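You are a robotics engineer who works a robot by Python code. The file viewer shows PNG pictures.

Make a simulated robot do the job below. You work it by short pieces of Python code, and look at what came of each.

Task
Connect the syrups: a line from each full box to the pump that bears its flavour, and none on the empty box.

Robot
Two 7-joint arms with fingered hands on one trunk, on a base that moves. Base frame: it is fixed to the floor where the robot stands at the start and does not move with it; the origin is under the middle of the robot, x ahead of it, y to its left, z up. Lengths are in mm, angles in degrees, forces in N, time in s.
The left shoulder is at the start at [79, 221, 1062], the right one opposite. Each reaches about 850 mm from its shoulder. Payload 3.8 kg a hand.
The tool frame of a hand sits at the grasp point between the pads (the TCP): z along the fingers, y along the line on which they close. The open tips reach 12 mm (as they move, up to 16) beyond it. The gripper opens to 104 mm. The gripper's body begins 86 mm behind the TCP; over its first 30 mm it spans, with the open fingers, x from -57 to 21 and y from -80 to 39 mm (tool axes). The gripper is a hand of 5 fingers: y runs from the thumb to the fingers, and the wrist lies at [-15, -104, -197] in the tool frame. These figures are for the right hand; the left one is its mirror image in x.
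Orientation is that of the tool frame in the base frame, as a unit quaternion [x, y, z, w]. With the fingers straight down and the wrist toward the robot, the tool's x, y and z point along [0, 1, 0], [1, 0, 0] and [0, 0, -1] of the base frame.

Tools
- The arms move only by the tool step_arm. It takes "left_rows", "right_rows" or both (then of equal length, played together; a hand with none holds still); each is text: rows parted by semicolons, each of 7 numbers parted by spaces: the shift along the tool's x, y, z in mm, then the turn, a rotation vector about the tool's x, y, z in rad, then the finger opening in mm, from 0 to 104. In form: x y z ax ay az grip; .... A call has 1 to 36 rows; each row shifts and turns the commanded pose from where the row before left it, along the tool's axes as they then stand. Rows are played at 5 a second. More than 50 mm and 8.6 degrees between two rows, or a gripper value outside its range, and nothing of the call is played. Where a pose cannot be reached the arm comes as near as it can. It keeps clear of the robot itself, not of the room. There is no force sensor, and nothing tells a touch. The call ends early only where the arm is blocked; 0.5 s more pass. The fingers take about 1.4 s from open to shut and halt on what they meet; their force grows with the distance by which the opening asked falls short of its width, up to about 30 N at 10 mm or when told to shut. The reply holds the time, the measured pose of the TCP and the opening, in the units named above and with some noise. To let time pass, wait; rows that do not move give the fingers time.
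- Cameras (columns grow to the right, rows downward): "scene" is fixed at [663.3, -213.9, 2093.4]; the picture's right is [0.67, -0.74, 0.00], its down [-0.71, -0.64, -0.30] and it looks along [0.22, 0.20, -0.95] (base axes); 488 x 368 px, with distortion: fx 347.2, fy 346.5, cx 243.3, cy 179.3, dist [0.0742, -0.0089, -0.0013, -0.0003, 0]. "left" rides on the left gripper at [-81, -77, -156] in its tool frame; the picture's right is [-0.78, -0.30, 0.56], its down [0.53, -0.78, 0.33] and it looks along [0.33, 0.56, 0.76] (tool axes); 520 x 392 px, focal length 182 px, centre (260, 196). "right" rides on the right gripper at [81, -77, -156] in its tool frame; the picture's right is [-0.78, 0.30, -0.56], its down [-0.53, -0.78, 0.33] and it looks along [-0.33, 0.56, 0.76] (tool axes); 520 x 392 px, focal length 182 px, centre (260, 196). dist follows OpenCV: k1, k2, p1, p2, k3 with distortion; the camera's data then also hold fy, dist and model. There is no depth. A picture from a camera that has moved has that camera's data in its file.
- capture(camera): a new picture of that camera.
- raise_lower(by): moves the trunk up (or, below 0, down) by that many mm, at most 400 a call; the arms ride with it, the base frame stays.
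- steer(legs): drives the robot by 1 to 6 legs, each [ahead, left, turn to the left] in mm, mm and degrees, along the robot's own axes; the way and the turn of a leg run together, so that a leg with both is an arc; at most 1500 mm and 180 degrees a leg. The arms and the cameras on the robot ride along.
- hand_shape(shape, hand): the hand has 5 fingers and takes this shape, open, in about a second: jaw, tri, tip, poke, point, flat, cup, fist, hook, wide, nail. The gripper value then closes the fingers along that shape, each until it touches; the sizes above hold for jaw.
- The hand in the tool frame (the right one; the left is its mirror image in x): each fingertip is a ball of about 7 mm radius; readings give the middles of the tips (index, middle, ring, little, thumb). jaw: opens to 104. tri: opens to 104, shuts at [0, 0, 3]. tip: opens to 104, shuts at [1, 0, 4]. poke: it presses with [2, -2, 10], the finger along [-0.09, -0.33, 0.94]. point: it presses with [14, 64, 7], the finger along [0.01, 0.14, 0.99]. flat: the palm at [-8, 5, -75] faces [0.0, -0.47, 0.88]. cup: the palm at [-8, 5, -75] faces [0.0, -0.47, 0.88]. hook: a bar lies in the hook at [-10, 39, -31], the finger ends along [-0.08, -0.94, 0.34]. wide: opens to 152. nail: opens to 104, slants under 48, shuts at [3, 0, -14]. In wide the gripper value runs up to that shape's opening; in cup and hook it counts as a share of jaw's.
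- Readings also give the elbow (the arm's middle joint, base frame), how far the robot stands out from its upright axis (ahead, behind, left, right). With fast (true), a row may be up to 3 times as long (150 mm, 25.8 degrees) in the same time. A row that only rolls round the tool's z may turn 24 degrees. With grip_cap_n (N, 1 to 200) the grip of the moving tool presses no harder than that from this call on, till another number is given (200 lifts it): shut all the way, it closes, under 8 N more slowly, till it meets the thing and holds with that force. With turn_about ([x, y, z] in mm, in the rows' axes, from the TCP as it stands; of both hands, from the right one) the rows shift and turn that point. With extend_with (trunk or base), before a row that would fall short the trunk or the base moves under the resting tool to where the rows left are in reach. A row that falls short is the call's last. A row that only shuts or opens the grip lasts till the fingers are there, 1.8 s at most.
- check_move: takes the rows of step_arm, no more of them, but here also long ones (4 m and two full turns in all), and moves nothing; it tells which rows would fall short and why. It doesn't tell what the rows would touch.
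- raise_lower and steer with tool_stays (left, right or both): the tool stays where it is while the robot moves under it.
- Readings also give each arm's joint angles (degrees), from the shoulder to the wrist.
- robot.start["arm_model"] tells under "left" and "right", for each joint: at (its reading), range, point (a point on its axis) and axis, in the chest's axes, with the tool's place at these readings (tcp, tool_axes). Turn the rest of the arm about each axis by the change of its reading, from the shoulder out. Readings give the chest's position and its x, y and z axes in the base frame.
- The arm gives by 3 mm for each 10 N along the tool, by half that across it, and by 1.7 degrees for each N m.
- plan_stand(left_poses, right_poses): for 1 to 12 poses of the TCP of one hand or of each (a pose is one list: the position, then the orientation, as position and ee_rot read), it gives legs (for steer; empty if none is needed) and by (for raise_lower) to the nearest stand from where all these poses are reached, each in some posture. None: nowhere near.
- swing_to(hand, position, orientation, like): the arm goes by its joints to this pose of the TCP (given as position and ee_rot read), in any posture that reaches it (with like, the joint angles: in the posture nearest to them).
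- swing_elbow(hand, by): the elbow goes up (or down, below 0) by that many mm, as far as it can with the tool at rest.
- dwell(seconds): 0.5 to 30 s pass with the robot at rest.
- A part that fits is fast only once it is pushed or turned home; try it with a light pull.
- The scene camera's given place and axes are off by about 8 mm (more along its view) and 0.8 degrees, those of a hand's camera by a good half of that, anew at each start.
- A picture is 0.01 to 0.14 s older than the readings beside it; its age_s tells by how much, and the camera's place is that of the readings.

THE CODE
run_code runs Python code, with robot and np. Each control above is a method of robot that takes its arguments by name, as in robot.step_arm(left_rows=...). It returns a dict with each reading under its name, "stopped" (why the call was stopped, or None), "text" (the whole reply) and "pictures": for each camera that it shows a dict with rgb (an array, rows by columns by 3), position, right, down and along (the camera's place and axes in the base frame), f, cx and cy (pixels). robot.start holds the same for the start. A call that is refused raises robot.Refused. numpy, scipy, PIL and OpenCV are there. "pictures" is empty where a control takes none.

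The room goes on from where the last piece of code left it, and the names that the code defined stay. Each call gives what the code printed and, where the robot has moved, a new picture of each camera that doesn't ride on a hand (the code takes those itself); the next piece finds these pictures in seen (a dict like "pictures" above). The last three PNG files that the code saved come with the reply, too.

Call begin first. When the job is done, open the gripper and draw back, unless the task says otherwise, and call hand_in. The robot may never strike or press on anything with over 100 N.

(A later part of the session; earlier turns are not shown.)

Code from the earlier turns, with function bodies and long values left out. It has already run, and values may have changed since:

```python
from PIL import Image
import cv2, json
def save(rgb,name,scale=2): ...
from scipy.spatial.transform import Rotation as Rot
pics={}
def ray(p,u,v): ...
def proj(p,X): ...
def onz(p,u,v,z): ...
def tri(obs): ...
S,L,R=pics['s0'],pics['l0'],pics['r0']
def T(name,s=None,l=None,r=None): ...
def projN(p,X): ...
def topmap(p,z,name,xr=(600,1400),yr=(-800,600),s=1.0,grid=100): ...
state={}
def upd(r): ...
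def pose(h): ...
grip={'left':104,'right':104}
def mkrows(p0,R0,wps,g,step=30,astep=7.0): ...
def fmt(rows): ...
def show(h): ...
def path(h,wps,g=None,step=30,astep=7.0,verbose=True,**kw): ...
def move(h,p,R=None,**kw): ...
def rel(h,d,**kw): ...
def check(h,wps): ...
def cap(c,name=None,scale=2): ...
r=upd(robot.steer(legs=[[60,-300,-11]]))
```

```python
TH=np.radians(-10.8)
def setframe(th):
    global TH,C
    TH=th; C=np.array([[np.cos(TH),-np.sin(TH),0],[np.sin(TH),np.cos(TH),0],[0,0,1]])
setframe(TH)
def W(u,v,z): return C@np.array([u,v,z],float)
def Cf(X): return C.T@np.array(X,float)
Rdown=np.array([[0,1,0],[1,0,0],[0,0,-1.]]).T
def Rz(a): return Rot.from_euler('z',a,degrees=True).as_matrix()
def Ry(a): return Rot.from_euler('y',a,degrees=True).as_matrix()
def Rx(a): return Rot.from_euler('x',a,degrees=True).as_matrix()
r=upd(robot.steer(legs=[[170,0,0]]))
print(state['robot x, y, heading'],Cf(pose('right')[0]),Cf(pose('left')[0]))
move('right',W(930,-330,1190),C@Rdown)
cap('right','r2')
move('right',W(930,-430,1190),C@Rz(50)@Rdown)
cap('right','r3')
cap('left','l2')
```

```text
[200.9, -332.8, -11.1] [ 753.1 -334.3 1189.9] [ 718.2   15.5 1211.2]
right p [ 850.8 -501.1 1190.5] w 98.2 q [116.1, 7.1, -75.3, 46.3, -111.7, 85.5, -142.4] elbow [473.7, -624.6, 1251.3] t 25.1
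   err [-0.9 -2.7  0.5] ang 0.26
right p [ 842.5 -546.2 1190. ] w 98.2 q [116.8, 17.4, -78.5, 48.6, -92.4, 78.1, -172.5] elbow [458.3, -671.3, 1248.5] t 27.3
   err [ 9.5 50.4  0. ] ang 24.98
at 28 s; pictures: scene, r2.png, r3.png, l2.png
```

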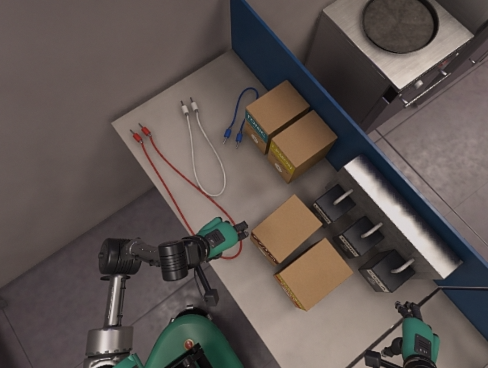

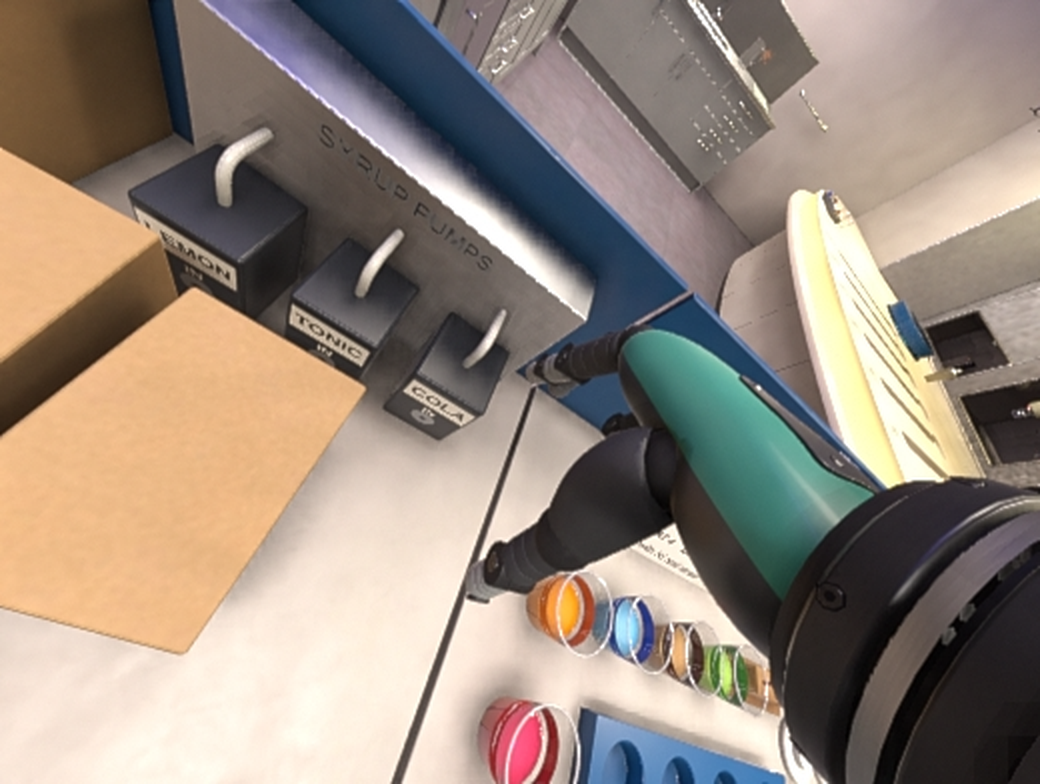

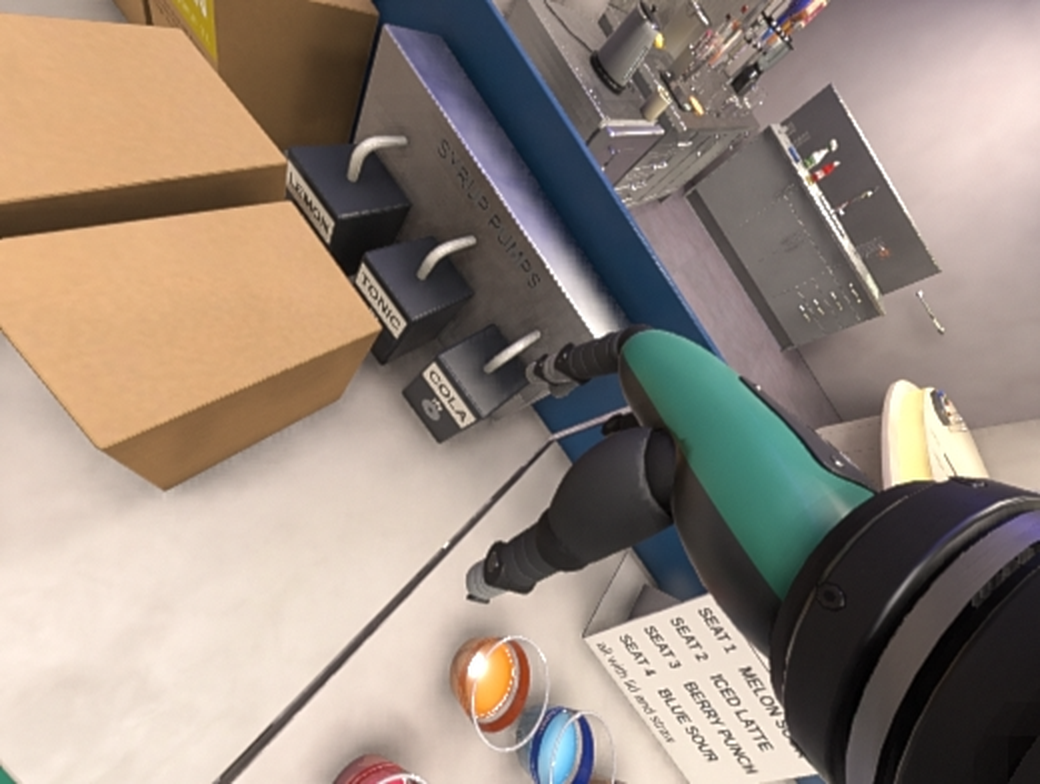

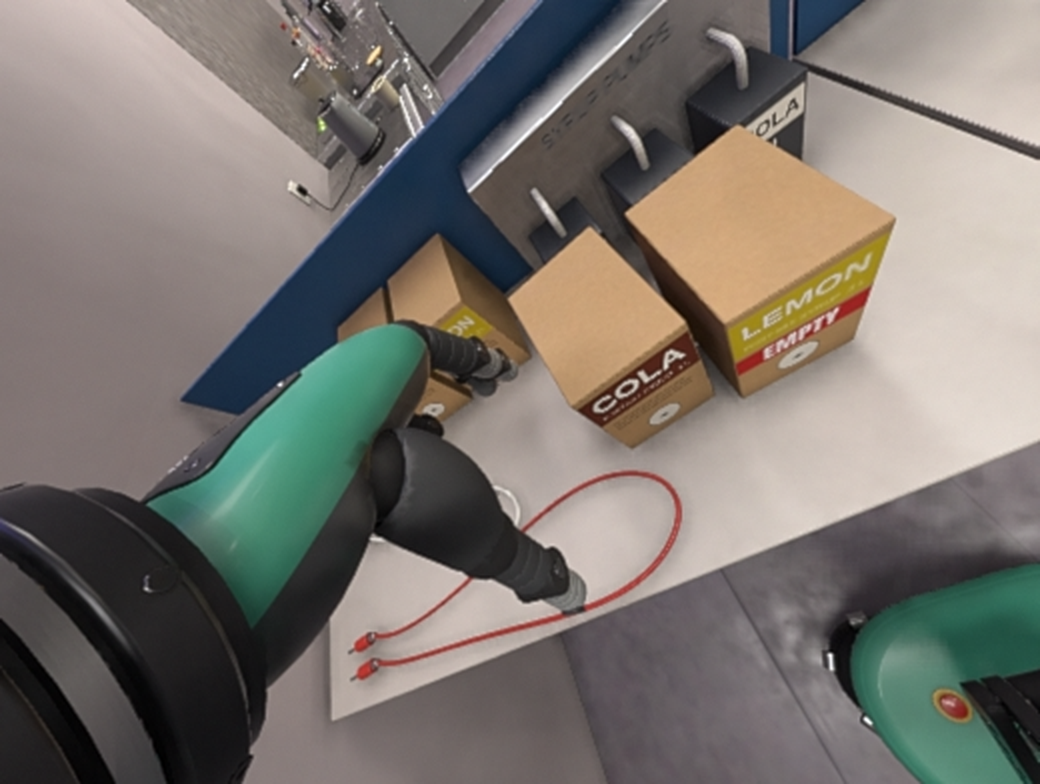

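```python
def TT(name,**kw):
    obs=[]
    for k,(u,v) in kw.items():
        s=3 if k.startswith('s') else 2
        obs.append((pics[k],(u+0.5)/s-0.5,(v+0.5)/s-0.5))
    X,e=tri(obs); print(name,'uvz',Cf(X),e); return Cf(X)
TT('empty top BR',r1=(504,180),r2=(366,387),r3=(381,326),l1=(652,72),l2=(738,125))
TT('empty top BL',r1=(424,105),r2=(194,288),r3=(287,201),l1=(566,148),l2=(625,214))
TT('empty top FR',r1=(451,263),r2=(186,654),r3=(102,449),l1=(741,124),l2=(896,217))
TT('empty top FL',r1=(341,173),l1=(630,217),l2=(727,326))
TT('empty bot FR',r1=(399,337),r3=(165,489),l1=(751,252),l2=(854,340))
TT('empty bot FL',r1=(317,286),l1=(669,303),l2=(744,397))
TT('cola top BR',r1=(405,77),r2=(158,233),r3=(288,163),l1=(540,162),l2=(591,226))
TT('cola top BL',r3=(181,28),l1=(476,227),l2=(508,299))
TT('cola top FL',r1=(180,33),l1=(520,289),l2=(573,404))
TT('cola top FR',r1=(330,148),l1=(605,222),l2=(685,321))
TT('cola bot FL',r1=(203,201),l1=(583,354),l2=(633,447))
TT('cola port',r1=(257,210),l1=(603,320),l2=(664,414))
TT('colapump port',r1=(509,257),r2=(424,417),r3=(431,407))
TT('colapump bot FR',r1=(515,284),r2=(440,439),r3=(440,444))
TT('colapump bot FL',r1=(479,254),r2=(385,408),r3=(403,391))
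TT('colapump top FR',r2=(479,415),r3=(480,418),l2=(807,68))
TT('colapump top FL',r2=(413,370),r3=(436,356))
TT('tonicpump top FL',r2=(291,292),r3=(365,254))
TT('tonicpump top FR',r2=(376,346),r3=(410,318))
TT('lemonpump top FR',r2=(240,262),r3=(339,219))
TT('lemonpump top FL',r2=(130,191),r3=(288,149))
TT('lemonpump top BR',r2=(306,208),r3=(410,203))
TT('lemon port',r0=(556,201),l0=(660,34),l1=(469,303))
TT('tonic port',r0=(499,135),l0=(578,101),l2=(433,410))
```

```text
empty top BR uvz [ 973.1 -249.7 1070.8] [3.9, 2.3, 2.7, 5.7, 1.3]
empty top BL uvz [ 973.8 -127.3 1071.4] [1.2, 1.1, 0.4, 1.4, 0.7]
empty top FR uvz [ 800.7 -250.9 1066.7] [3.1, 0.8, 3.3, 3.2, 1.2]
empty top FL uvz [ 797.2 -128.  1068.6] [1.9, 1.9, 1.4]
empty bot FR uvz [ 800.7 -247.4  881.5] [4.0, 3.6, 3.9, 3.4]
empty bot FL uvz [ 800.1 -128.3  884.5] [0.6, 1.3, 1.9]
cola top BR uvz [ 995.   -92.1 1070.2] [1.7, 1.8, 0.8, 1.1, 1.1]
cola top BL uvz [ 988.5   32.9 1069.1] [0.8, 1.0, 0.3]
cola top FL uvz [ 809.5   13.7 1074.1] [1.2, 1.8, 1.7]
cola top FR uvz [ 822.  -106.  1064.5] [1.7, 3.0, 2.4]
cola bot FL uvz [809.8  16.1 889.7] [0.3, 1.3, 1.1]
cola port uvz [814.9 -41.1 925.9] [1.3, 0.8, 0.5]
colapump port uvz [1043.1 -322.1  928.4] [1.2, 1.9, 2.6]
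colapump bot FR uvz [1046.2 -365.1  884.8] [1.0, 0.8, 1.5]
colapump bot FL uvz [1045.2 -280.1  888.4] [0.9, 1.4, 0.7]
colapump top FR uvz [1037.5 -361.9 1014.4] [1.9, 0.3, 1.7]
colapump top FL uvz [1053.1 -278.1  993.7] [1.0, 1.0]
tonicpump top FL uvz [1049.  -147.9 1003.9] [0.8, 0.8]
tonicpump top FR uvz [1038.7 -235.2 1019.2] [1.6, 1.6]
lemonpump top FR uvz [1047.5 -103.7 1004.4] [0.4, 0.4]
lemonpump top FL uvz [1048.6  -16.5 1003.5] [1.4, 1.4]
lemonpump top BR uvz [1133.3 -108.4 1016.4] [0.3, 0.3]
lemon port uvz [1039.3  155.7  930.3] [2.8, 1.6, 1.3]
tonic port uvz [1037.4  296.3  932.2] [2.7, 1.0, 2.8]
at 28 s; pictures: none, as the robot has not moved
```

```python
AM=robot.start['arm_model']
def chest():
    return np.array(state['chest position'],float), np.array(state['chest axes'],float).T
def fk_chest(h,q,full=False):
    m=AM[h]; R=np.eye(3); t=np.zeros(3); pts=[]; axs=[]
    for i in range(7):
        a=np.array(m['axis'][i]); a=a/np.linalg.norm(a); p=np.array(m['point'][i])
        pts.append(R@p+t); axs.append(R@a)
        Ri=Rot.from_rotvec(a*np.radians(q[i]-m['at'][i])).as_matrix()
        t=R@(p-Ri@p)+t; R=R@Ri
    P=R@np.array(m['tcp'])+t; Rt=R@np.array(m['tool_axes']).T
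    return (P,Rt,np.array(pts),np.array(axs)) if full else (P,Rt)
def fk(h,q,ch=None):
    cp,cR=ch or chest(); P,R,pts,axs=fk_chest(h,q,True)
    return cp+cR@P,cR@R,pts@cR.T+cp,axs@cR.T
for h in ['left','right']:
    P,R,pts,_=fk(h,state[h+'_joint angles'])
    print(h,P-pose(h)[0],np.degrees(Rot.from_matrix(R.T@pose(h)[1]).magnitude()),pts[3],state[h+'_elbow'])
def ik(h,P,R,q0,ch=None,it=80):
    q=np.array(q0,float); lo,hi=np.array(AM[h]['range']).T
    for k in range(it):
        p,r,pts,axs=fk(h,q,ch)
        e=np.r_[(P-p)/300,Rot.from_matrix(R@r.T).as_rotvec()]
        J=np.array([np.r_[np.cross(axs[i],p-pts[i])/300,axs[i]] for i in range(7)]).T
        Jp=J.T@np.linalg.inv(J@J.T+1e-3*np.eye(6))
        mid=(lo+hi)/2; half=(hi-lo)/2
        gq=-((q-mid)/half)**5*0.15
        dq=Jp@e+((np.eye(7)-Jp@J)@gq if k<it-15 else 0)
        dq=np.degrees(dq); dq*=min(1,15/max(1e-9,np.abs(dq).max()))
        q=np.clip(q+dq,lo+1,hi-1)
    p,r,pts,axs=fk(h,q,ch)
    return q,np.linalg.norm(P-p),np.degrees(Rot.from_matrix(R@r.T).magnitude()),pts[3]
def grasp_R(h,yaw,tilt,roll=0):
    # pin direction has yaw (counter frame); tilt: hand leans back from the pin; roll about the pin axis (+ = wrist goes toward the finger side)
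    if h=='right':
        R0=np.array([[1,0,0],[0,-1,0],[0,0,-1.]]).T; s=1
    else:
        R0=np.array([[-1,0,0],[0,1,0],[0,0,-1.]]).T; s=-1
    return C@Rz(yaw)@Rx(s*roll)@Ry(-tilt)@R0
for h,cam in [('right',[81,-77,-156]),('left',[-81,-77,-156])]:
    R=grasp_R(h,0,15,20)
    print(h,'z',Cf(R[:,2])*100,'cam',Cf(R@cam),'wrist',Cf(R@[-15 if h=='right' else 15,-104,-197]))
print(Cf([*state['robot x, y, heading'][:2],0]),Cf(state['chest position']))
R=grasp_R('right',0,0,0)
print(ik('right',W(900,-190,1100),R,state['right_joint angles']))
r=upd(robot.hand_shape(shape='wide',hand='right'))
print(r['right_fingertips'],r['right_width'])
r=upd(robot.step_arm(right_rows='0 0 0 0 0 0 136'))
print(r['right_fingertips'],r['right_width'])
grip['right']=136
r=check('right',[(W(900,-250,1190),R),(W(900,-190,1060),R)])
```

```text
left [ 0.2 -0.6 -0.2] 0.20657986962637098 [ 504.    73.4 1140.1] [502.2, 74.4, 1138.7]
right [ 0. -1. -1.] 0.13565004008932394 [ 459.1 -673.3 1248.4] [458.3, -671.3, 1248.5]
right z [ 25.9  33.  -90.8] cam [ 37.9  13.6 187.6] wrist [-65.5  34.  210.7]
left z [ 25.9 -33.  -90.8] cam [ 37.9 -13.6 187.6] wrist [-65.5 -34.  210.7]
[ 259.7 -289.3    0. ] [ 269.6 -292.6 1155.1]
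(array([117.4, -15.7, -98.1,  24.4, -99.3, 114. , -51.7]), np.float64(115.98992482913766), np.float64(13.09116192906398), array([ 480.7, -507.6, 1236.8]))
[[5.7, 82.1, -13.0], [-11.6, 82.4, -11.7], [-28.8, 77.1, -12.1], [-47.4, 70.0, -29.7], [-0.8, -82.5, -14.0]] 150.3
[[5.7, 73.0, -8.1], [-10.9, 74.9, -5.4], [-28.4, 74.9, -11.0], [-42.5, 69.0, -29.0], [-0.1, -73.7, -6.1]] 136.8
right hand would fall short: row 3, 4, 5 (row 3: the arm is stretched; short by 26.0 mm and 22.0 degrees; no clear posture reaches the last pose from here; it does with the base 141.0 mm ahead and 141.0 to the left; with extend_with the robot looks for a place from which the rows are in reach)
right fingertips at the last pose, as now bent (base frame): [[841.0, -430.0, 1070.0], [824.0, -428.0, 1068.0], [807.0, -424.0, 1073.0], [794.0, -416.0, 1091.0], [863.0, -283.0, 1070.0]]
at 32 s; pictures: scene
```

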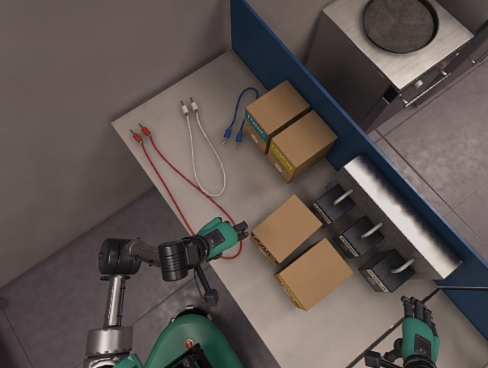

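```python
upd(robot.step_arm(right_rows='0 0 0 0 0 0 104')); grip['right']=104
upd(robot.hand_shape(shape='tri',hand='right'))
for yaw,pit in [(-50,30),(-70,20),(-40,50),(-90,0)]:
    R=C@Rz(yaw)@Ry(pit)@Rdown
    print(yaw,pit,ik('left',W(640,60,1150),R,state['left_joint angles']))
r=check('left',[(W(640,60,1150),C@Rz(-50)@Ry(0)@Rdown)])
```

```text
-50 30 (array([ 126.4,   73.5,  -85. ,  102.8,  108.7, -112.5,  -14.7]), np.float64(2.604892696897332e-13), np.float64(1.272081200146393e-14), array([ 438.2,  119.4, 1205.2]))
-70 20 (array([ 115. ,   77.4,  -71.4,  103. ,  114.6, -109.6,  -34.4]), np.float64(2.3437142008433856e-13), np.float64(2.555485889907762e-14), array([ 427.5,  128.9, 1185.7]))
-40 50 (array([ 148.3,   59.2, -120. ,   95.2,  113.4, -114. ,   -8.1]), np.float64(5.949716813111486), np.float64(1.526079302266601), array([ 455.3,   81.5, 1272.8]))
-90 0 (array([  91.2,   79.7,  -48.9,   95.3,  129.7, -108.3,  -56.5]), np.float64(1.1368683772161603e-13), np.float64(1.70670047735034e-14), array([ 420.4,  134.8, 1160.6]))
every row is in reach
left fingertips at the last pose, as now bent (base frame): [[661.0, -116.0, 1146.0], [677.0, -109.0, 1145.0], [658.0, -42.0, 1204.0], [667.0, -37.0, 1210.0], [611.0, -9.0, 1147.0]]
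at 34 s; pictures: scene
```

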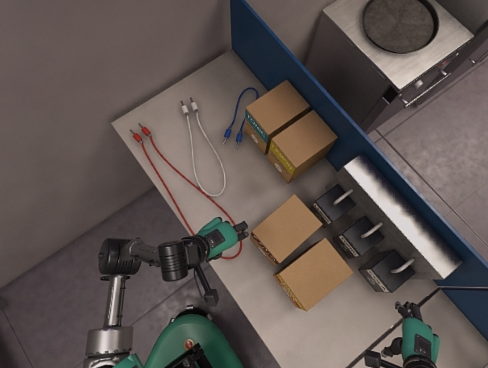

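```python
move('left',W(640,60,1150),C@Rz(-40)@Rdown); cap('left','l3')
move('left',W(620,60,1150),C@Rz(-85)@Rdown); cap('left','l4')
```

```text
left p [ 639.4  -61.6 1151.2] w 102.0 q [64.4, 101.8, -26.2, 114.1, 121.8, -79.6, -17.4] elbow [319.0, 158.4, 1203.2] t 36.4
   err [-0.5 -0.6  1.2] ang 0.26
left p [ 621.7  -56.5 1148. ] w 102.0 q [66.7, 83.1, -23.3, 101.0, 129.1, -106.2, -51.6] elbow [397.5, 143.1, 1151.8] t 38.2
   err [ 1.4  0.7 -2. ] ang 0.17
at 38 s; pictures: scene, l3.png, l4.png
```

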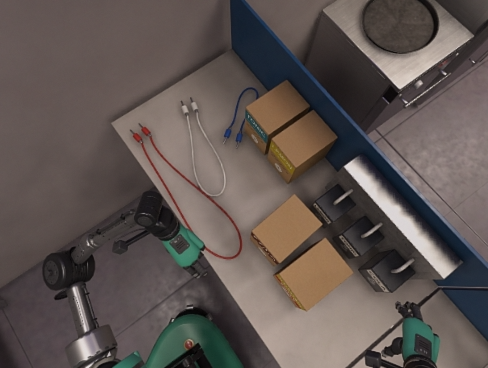

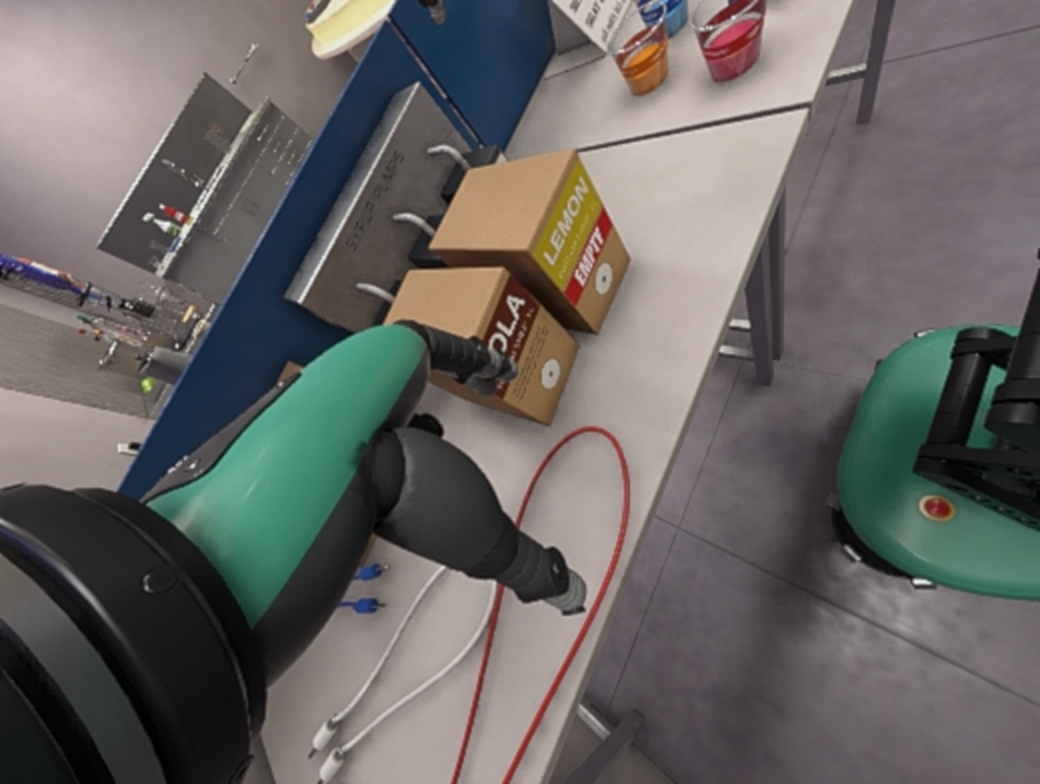

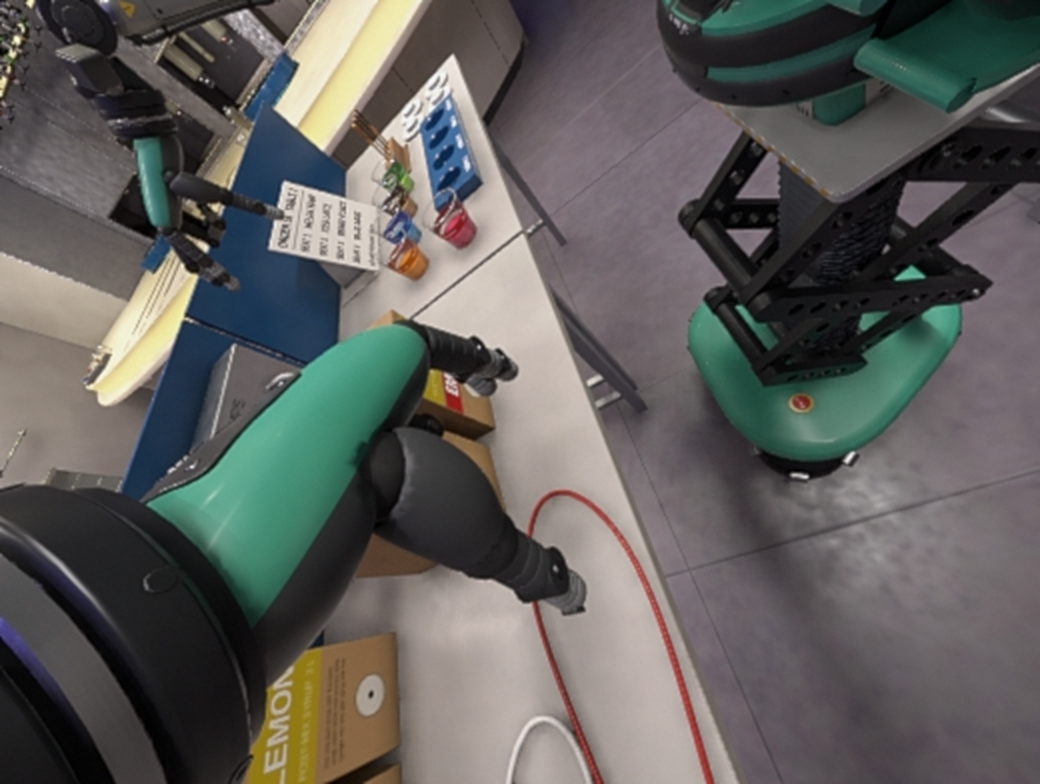

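```python
def onplane(p,u,v,axis,val,s=2):
    o,d=ray(p,(u+0.5)/s-0.5,(v+0.5)/s-0.5); o=Cf(o); d=Cf(d); return o+d*(val-o[axis])/d[axis]
p=pics['l4']
for name,(a,b) in dict(plateFL=(835,198),plateF=(740,120),kneeL=(755,285),kneeR=(688,215),chest=(665,30),chest2=(720,100),lowL=(765,378),lowR=(712,297)).items():
    print(name,[onplane(p,a,b,1,-289+dv) for dv in (130,80,0,-80,-130)])
TT('lowL',l3=(918,468),l4=(762,378))
TT('estop',l3=(937,508),l4=(800,403),l2=(954,705))
TT('wheel',l3=(852,553),l4=(799,476))
TT('leg foot',l3=(765,384),l4=(641,410))
TT('counter corner',l3=(808,110),l4=(526,233))
TT('orange',l3=(645,65),l4=(408,262),r3=(490,683))
TT('pink',l3=(730,50),l4=(455,230),r2=(518,742))
```

```text
plateFL [array([ 324.3, -159. ,  900.3]), array([ 288.1, -209. ,  830.7]), array([ 230.3, -289. ,  719.4]), array([ 172.4, -369. ,  608.2]), array([ 136.2, -419. ,  538.6])]
plateF [array([ 404.7, -159. , 1057.6]), array([ 382.4, -209. , 1015.3]), array([ 346.7, -289. ,  947.5]), array([ 311.1, -369. ,  879.7]), array([ 288.8, -419. ,  837.4])]
kneeL [array([ 408.8, -159. ,  825.9]), array([ 387.3, -209. ,  743.6]), array([ 352.7, -289. ,  611.7]), array([ 318.2, -369. ,  479.9]), array([ 296.7, -419. ,  397.6])]
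kneeR [array([ 459.3, -159. , 1001.1]), array([ 446.5, -209. ,  948.9]), array([ 425.9, -289. ,  865.5]), array([ 405.4, -369. ,  782.1]), array([ 392.5, -419. ,  730. ])]
chest [array([ 441.7, -159. , 1152.3]), array([ 425.8, -209. , 1126.2]), array([ 400.4, -289. , 1084.6]), array([ 375., -369., 1043.]), array([ 359.1, -419. , 1017. ])]
chest2 [array([ 416.7, -159. , 1084.4]), array([ 396.4, -209. , 1046.6]), array([ 364.1, -289. ,  986.2]), array([ 331.7, -369. ,  925.9]), array([ 311.5, -419. ,  888.1])]
lowL [array([ 411.9, -159. ,  499.4]), array([ 390.9, -209. ,  360.6]), array([ 357.2, -289. ,  138.5]), array([ 323.5, -369. ,  -83.6]), array([ 302.5, -419. , -222.4])]
lowR [array([ 460. , -159. ,  851.6]), array([ 447.2, -209. ,  773.7]), array([ 426.8, -289. ,  649. ]), array([ 406.4, -369. ,  524.3]), array([ 393.7, -419. ,  446.3])]
lowL uvz [ 423.3 -140.   558.7] [1.5, 1.5]
estop uvz [ 346.  -147.2  281.9] [3.4, 4.8, 3.8]
wheel uvz [428.5  -9.4 211.3] [2.6, 2.6]
leg foot uvz [ 697.8 -359.8  154.7] [6.5, 6.5]
counter corner uvz [ 647. -462.  885.] [0.8, 0.8]
orange uvz [ 912.7 -605.7  913.9] [4.7, 5.4, 2.6]
pink uvz [ 774.8 -585.1  909. ] [5.3, 4.7, 3.1]
at 38 s; pictures: none, as the robot has not moved
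```

```python
def robot_uv():
    x,y,hd=state['robot x, y, heading']; c=Cf([x,y,0]); return np.array([c[0],c[1],hd-np.degrees(TH)])
def drive(u,v,hd=0,**kw):
    # straight-line drive in the counter frame, then turn
    cu,cv,ch=robot_uv()
    d=Rz(-ch)@np.array([u-cu,v-cv,0]); legs=[]
    if np.linalg.norm(d)>3: legs.append([float(d[0]),float(d[1]),0])
    if abs(hd-ch)>1: legs.append([0,0,float(hd-ch)])
    r=upd(robot.steer(legs=legs,**kw)); print('robot',robot_uv(),'out',state['stands out']); return r
move('right',W(740,-420,1200),C@Rz(-20)@Rdown)
move('left',W(600,40,1170),C@Rz(-20)@Rdown)
drive(410,-150,0)
cap('left','l5'); cap('right','r4')
print(Cf(pose('left')[0]),Cf(pose('right')[0]))
R=grasp_R('right',0,0,0)
print(ik('right',W(887,-190,1040),R,state['right_joint angles']))
print(ik('right',W(777,-250,1040),R,state['right_joint angles']))
r=check('right',[(W(887,-190,1150),R),(W(887,-190,1040),R),(W(777,-250,1040),R)])
```

```text
right p [ 649.6 -553.3 1200.5] w 102.8 q [128.6, 40.4, -83.2, 104.5, -97.5, 104.6, -100.8] elbow [374.8, -764.8, 1278.4] t 40.0
   err [ 1.4 -2.1  0.5] ang 0.62
left p [ 596.2  -74.4 1170.6] w 102.0 q [63.8, 118.6, -21.5, 126.6, 123.8, -71.7, 4.3] elbow [249.9, 147.6, 1245.9] t 42.4
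   err [-0.7 -1.3  0.6] ang 0.29
robot [ 410.7 -152.3   -0.3] out [556.0, 352.0, 560.0, 452.0]
[ 749.3  180.1 1168.2] [ 893.5 -280.6 1200.8]
(array([ 132.6,    2.4, -118.5,   80.6,  -66.3,  107.2,  -27.2]), np.float64(2.8421709430404007e-13), np.float64(3.647089550884636e-14), array([ 626.3, -487.1, 1308.9]))
(array([ 141.2,   19.3, -115.5,  113.8,  -61.4,  105. ,  -11.7]), np.float64(5.684341886080802e-14), np.float64(1.7907943261986778e-14), array([ 577.6, -563.8, 1339.8]))
every row is in reach
right fingertips at the last pose, as now bent (base frame): [[713.0, -449.0, 1036.0], [695.0, -448.0, 1036.0], [691.0, -380.0, 1096.0], [681.0, -377.0, 1102.0], [726.0, -334.0, 1038.0]]
at 45 s; pictures: scene, l5.png, r4.png
```

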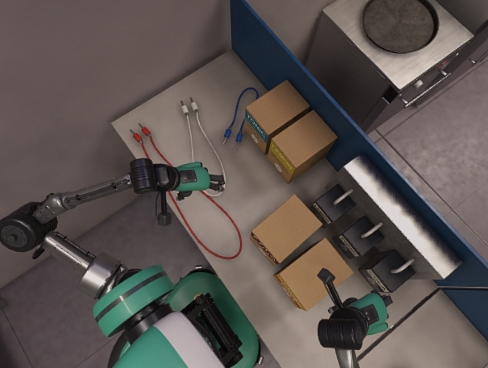

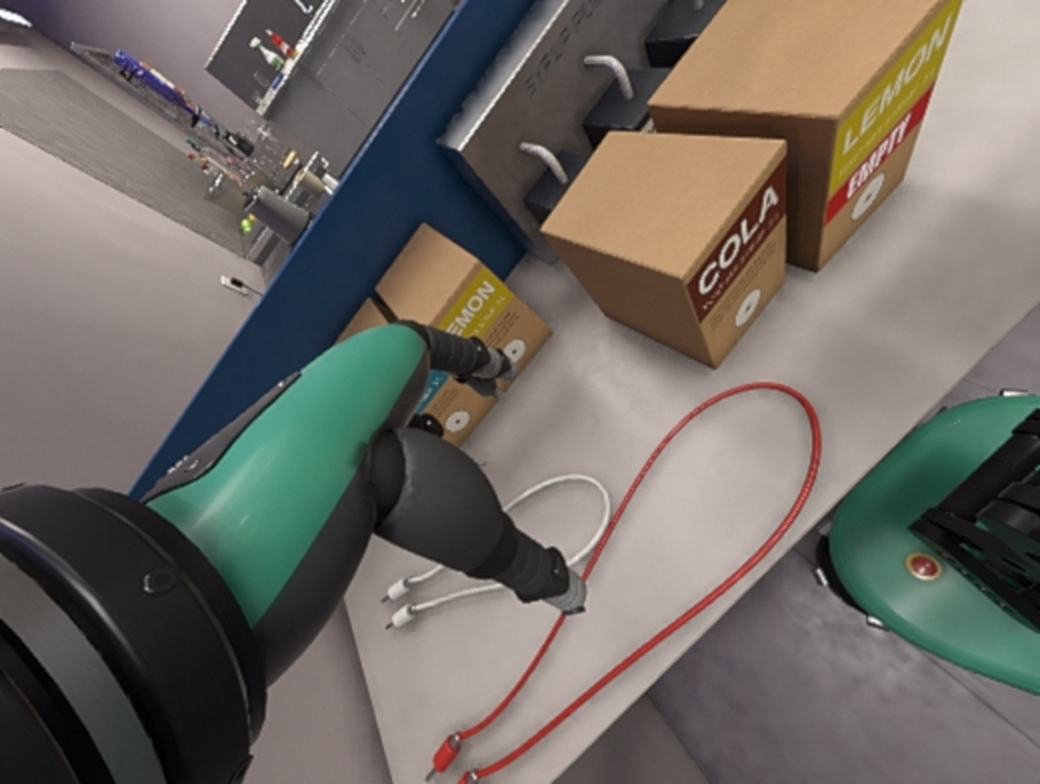

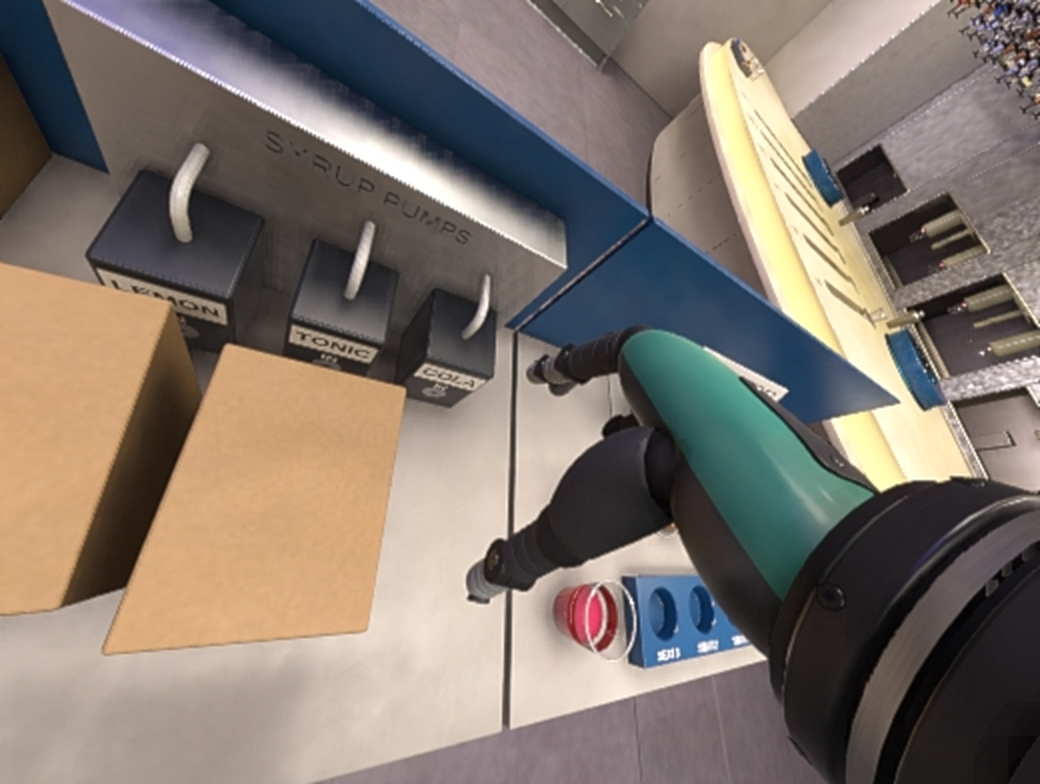

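```python
move('right',W(850,-200,1150),C@Rz(-50)@Rdown); cap('right','r5')
move('right',W(887,-150,1150),grasp_R('right',0,0,0)); cap('right','r6')
move('right',W(880,-100,1150),grasp_R('right',0,25,20)); cap('right','r7')
```

```text
right p [ 794.9 -357.1 1149.5] w 102.8 q [143.5, 18.8, -104.0, 100.8, -78.5, 106.5, -58.8] elbow [567.8, -557.7, 1351.8] t 46.1
   err [-2.6 -1.4 -0.5] ang 0.17
right p [ 843.1 -312.4 1152.4] w 102.8 q [143.6, -10.0, -122.7, 60.1, -54.6, 115.5, -41.0] elbow [594.9, -421.6, 1344.6] t 47.9
   err [-0.1  1.2  2.4] ang 0.11
right p [ 843.1 -264.  1149.3] w 102.8 q [148.6, 3.1, -111.4, 87.4, -63.1, 91.8, -6.8] elbow [570.1, -479.9, 1376.1] t 49.2
   err [-2.6 -0.9 -0.7] ang 0.49
at 49 s; pictures: scene, r5.png, r6.png, r7.png
```

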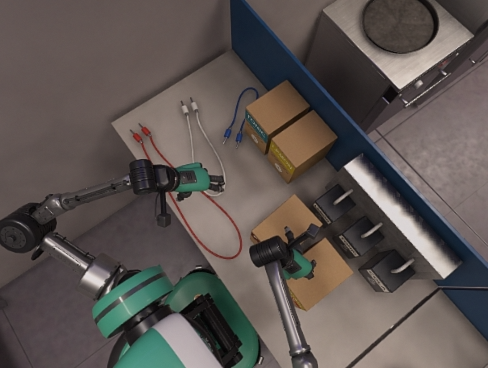

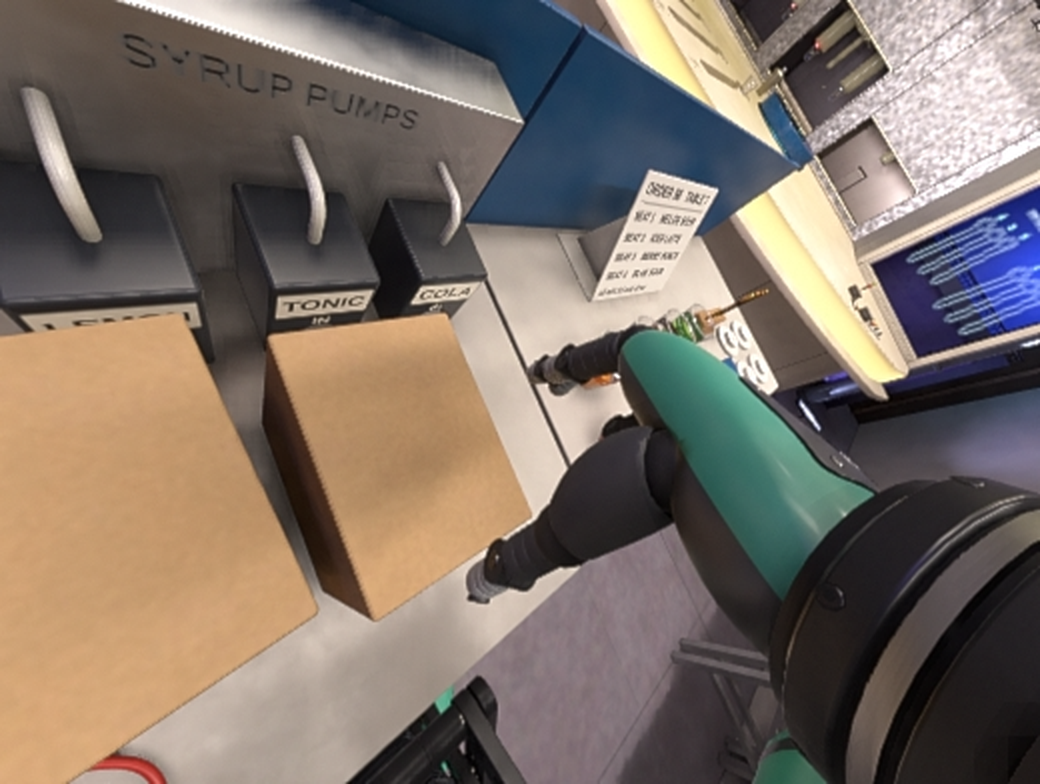

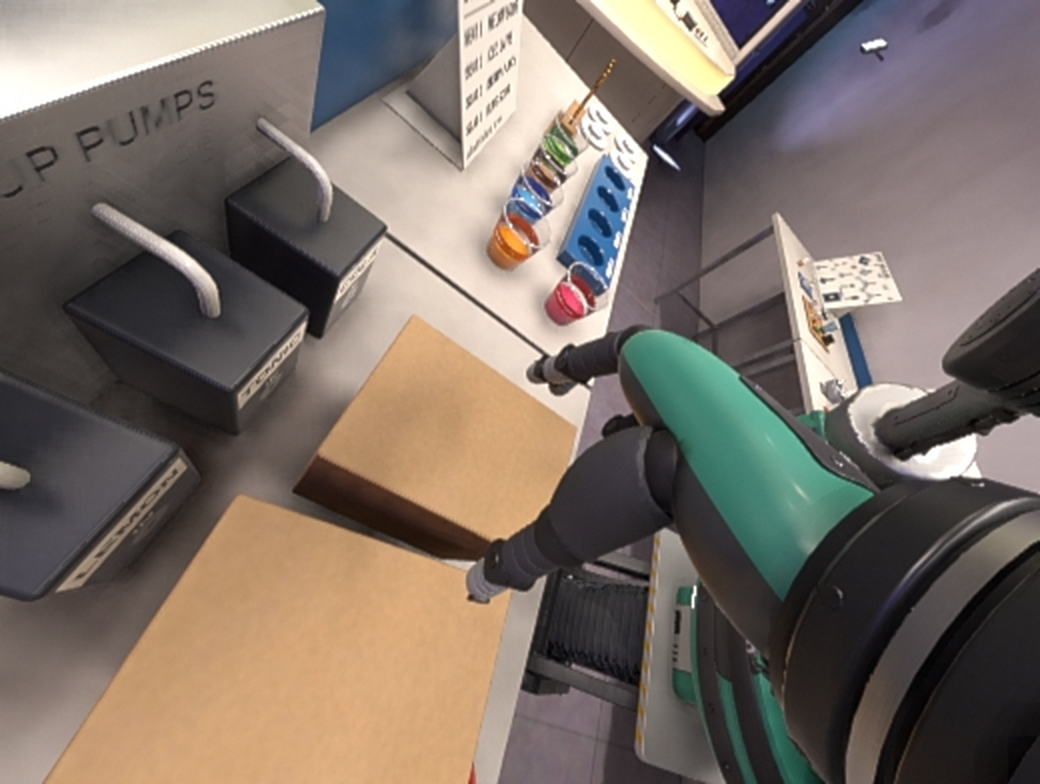

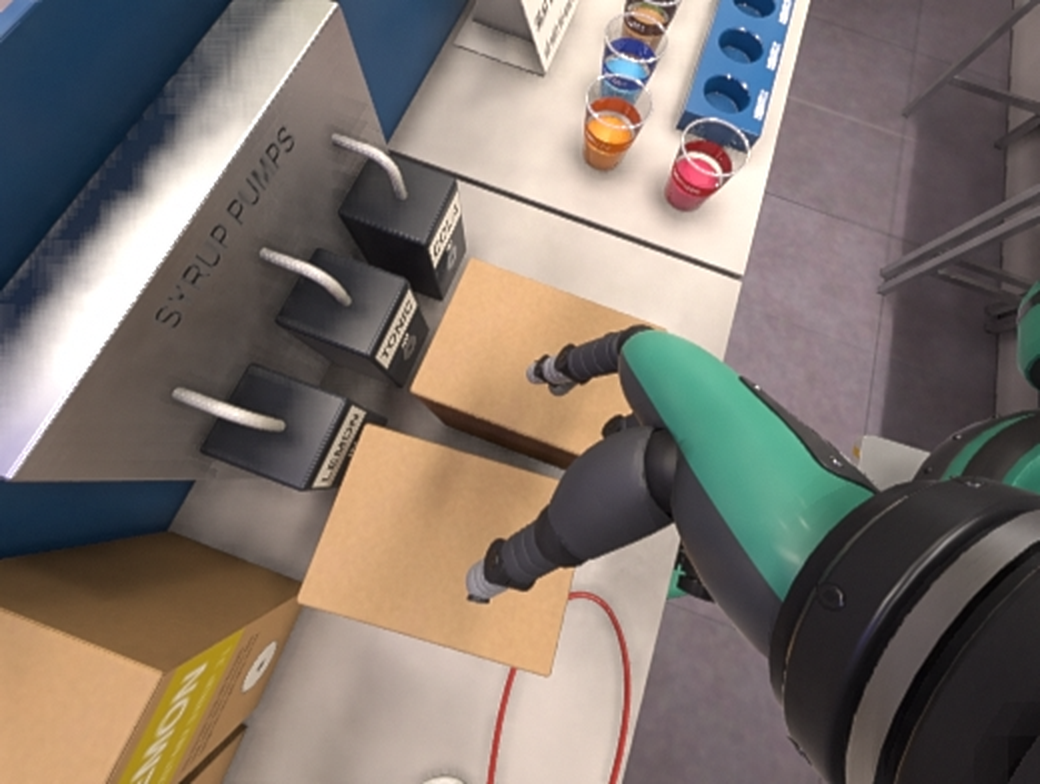

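```python
move('left',W(850,330,1050),C@Rz(10)@Rdown); cap('left','l6')
move('left',W(880,330,985),C@Rz(30)@Ry(-15)@Rdown); cap('left','l7')
move('left',W(900,200,985),C@Rz(65)@Ry(-10)@Rdown); cap('left','l8')
```

```text
left p [ 897.2  165.  1050.1] w 102.0 q [46.3, 113.1, -35.1, 111.4, 95.7, -53.8, 21.9] elbow [473.3, 256.5, 1247.1] t 51.4
   err [0.4 0.1 0.1] ang 0.16
left p [926.3 158.6 984.2] w 102.0 q [41.2, 109.9, -43.3, 123.9, 46.3, -49.3, 77.8] elbow [488.4, 261.7, 1232.0] t 52.8
   err [ 0.1 -0.7 -0.8] ang 0.18
left p [920.8  30.  984.7] w 102.0 q [79.9, 65.2, -68.4, 118.7, 39.4, -115.2, 103.0] elbow [648.5, 200.4, 1115.1] t 54.5
   err [-0.7  2.2 -0.3] ang 0.53
at 55 s; pictures: scene, l6.png, l7.png, l8.png
```

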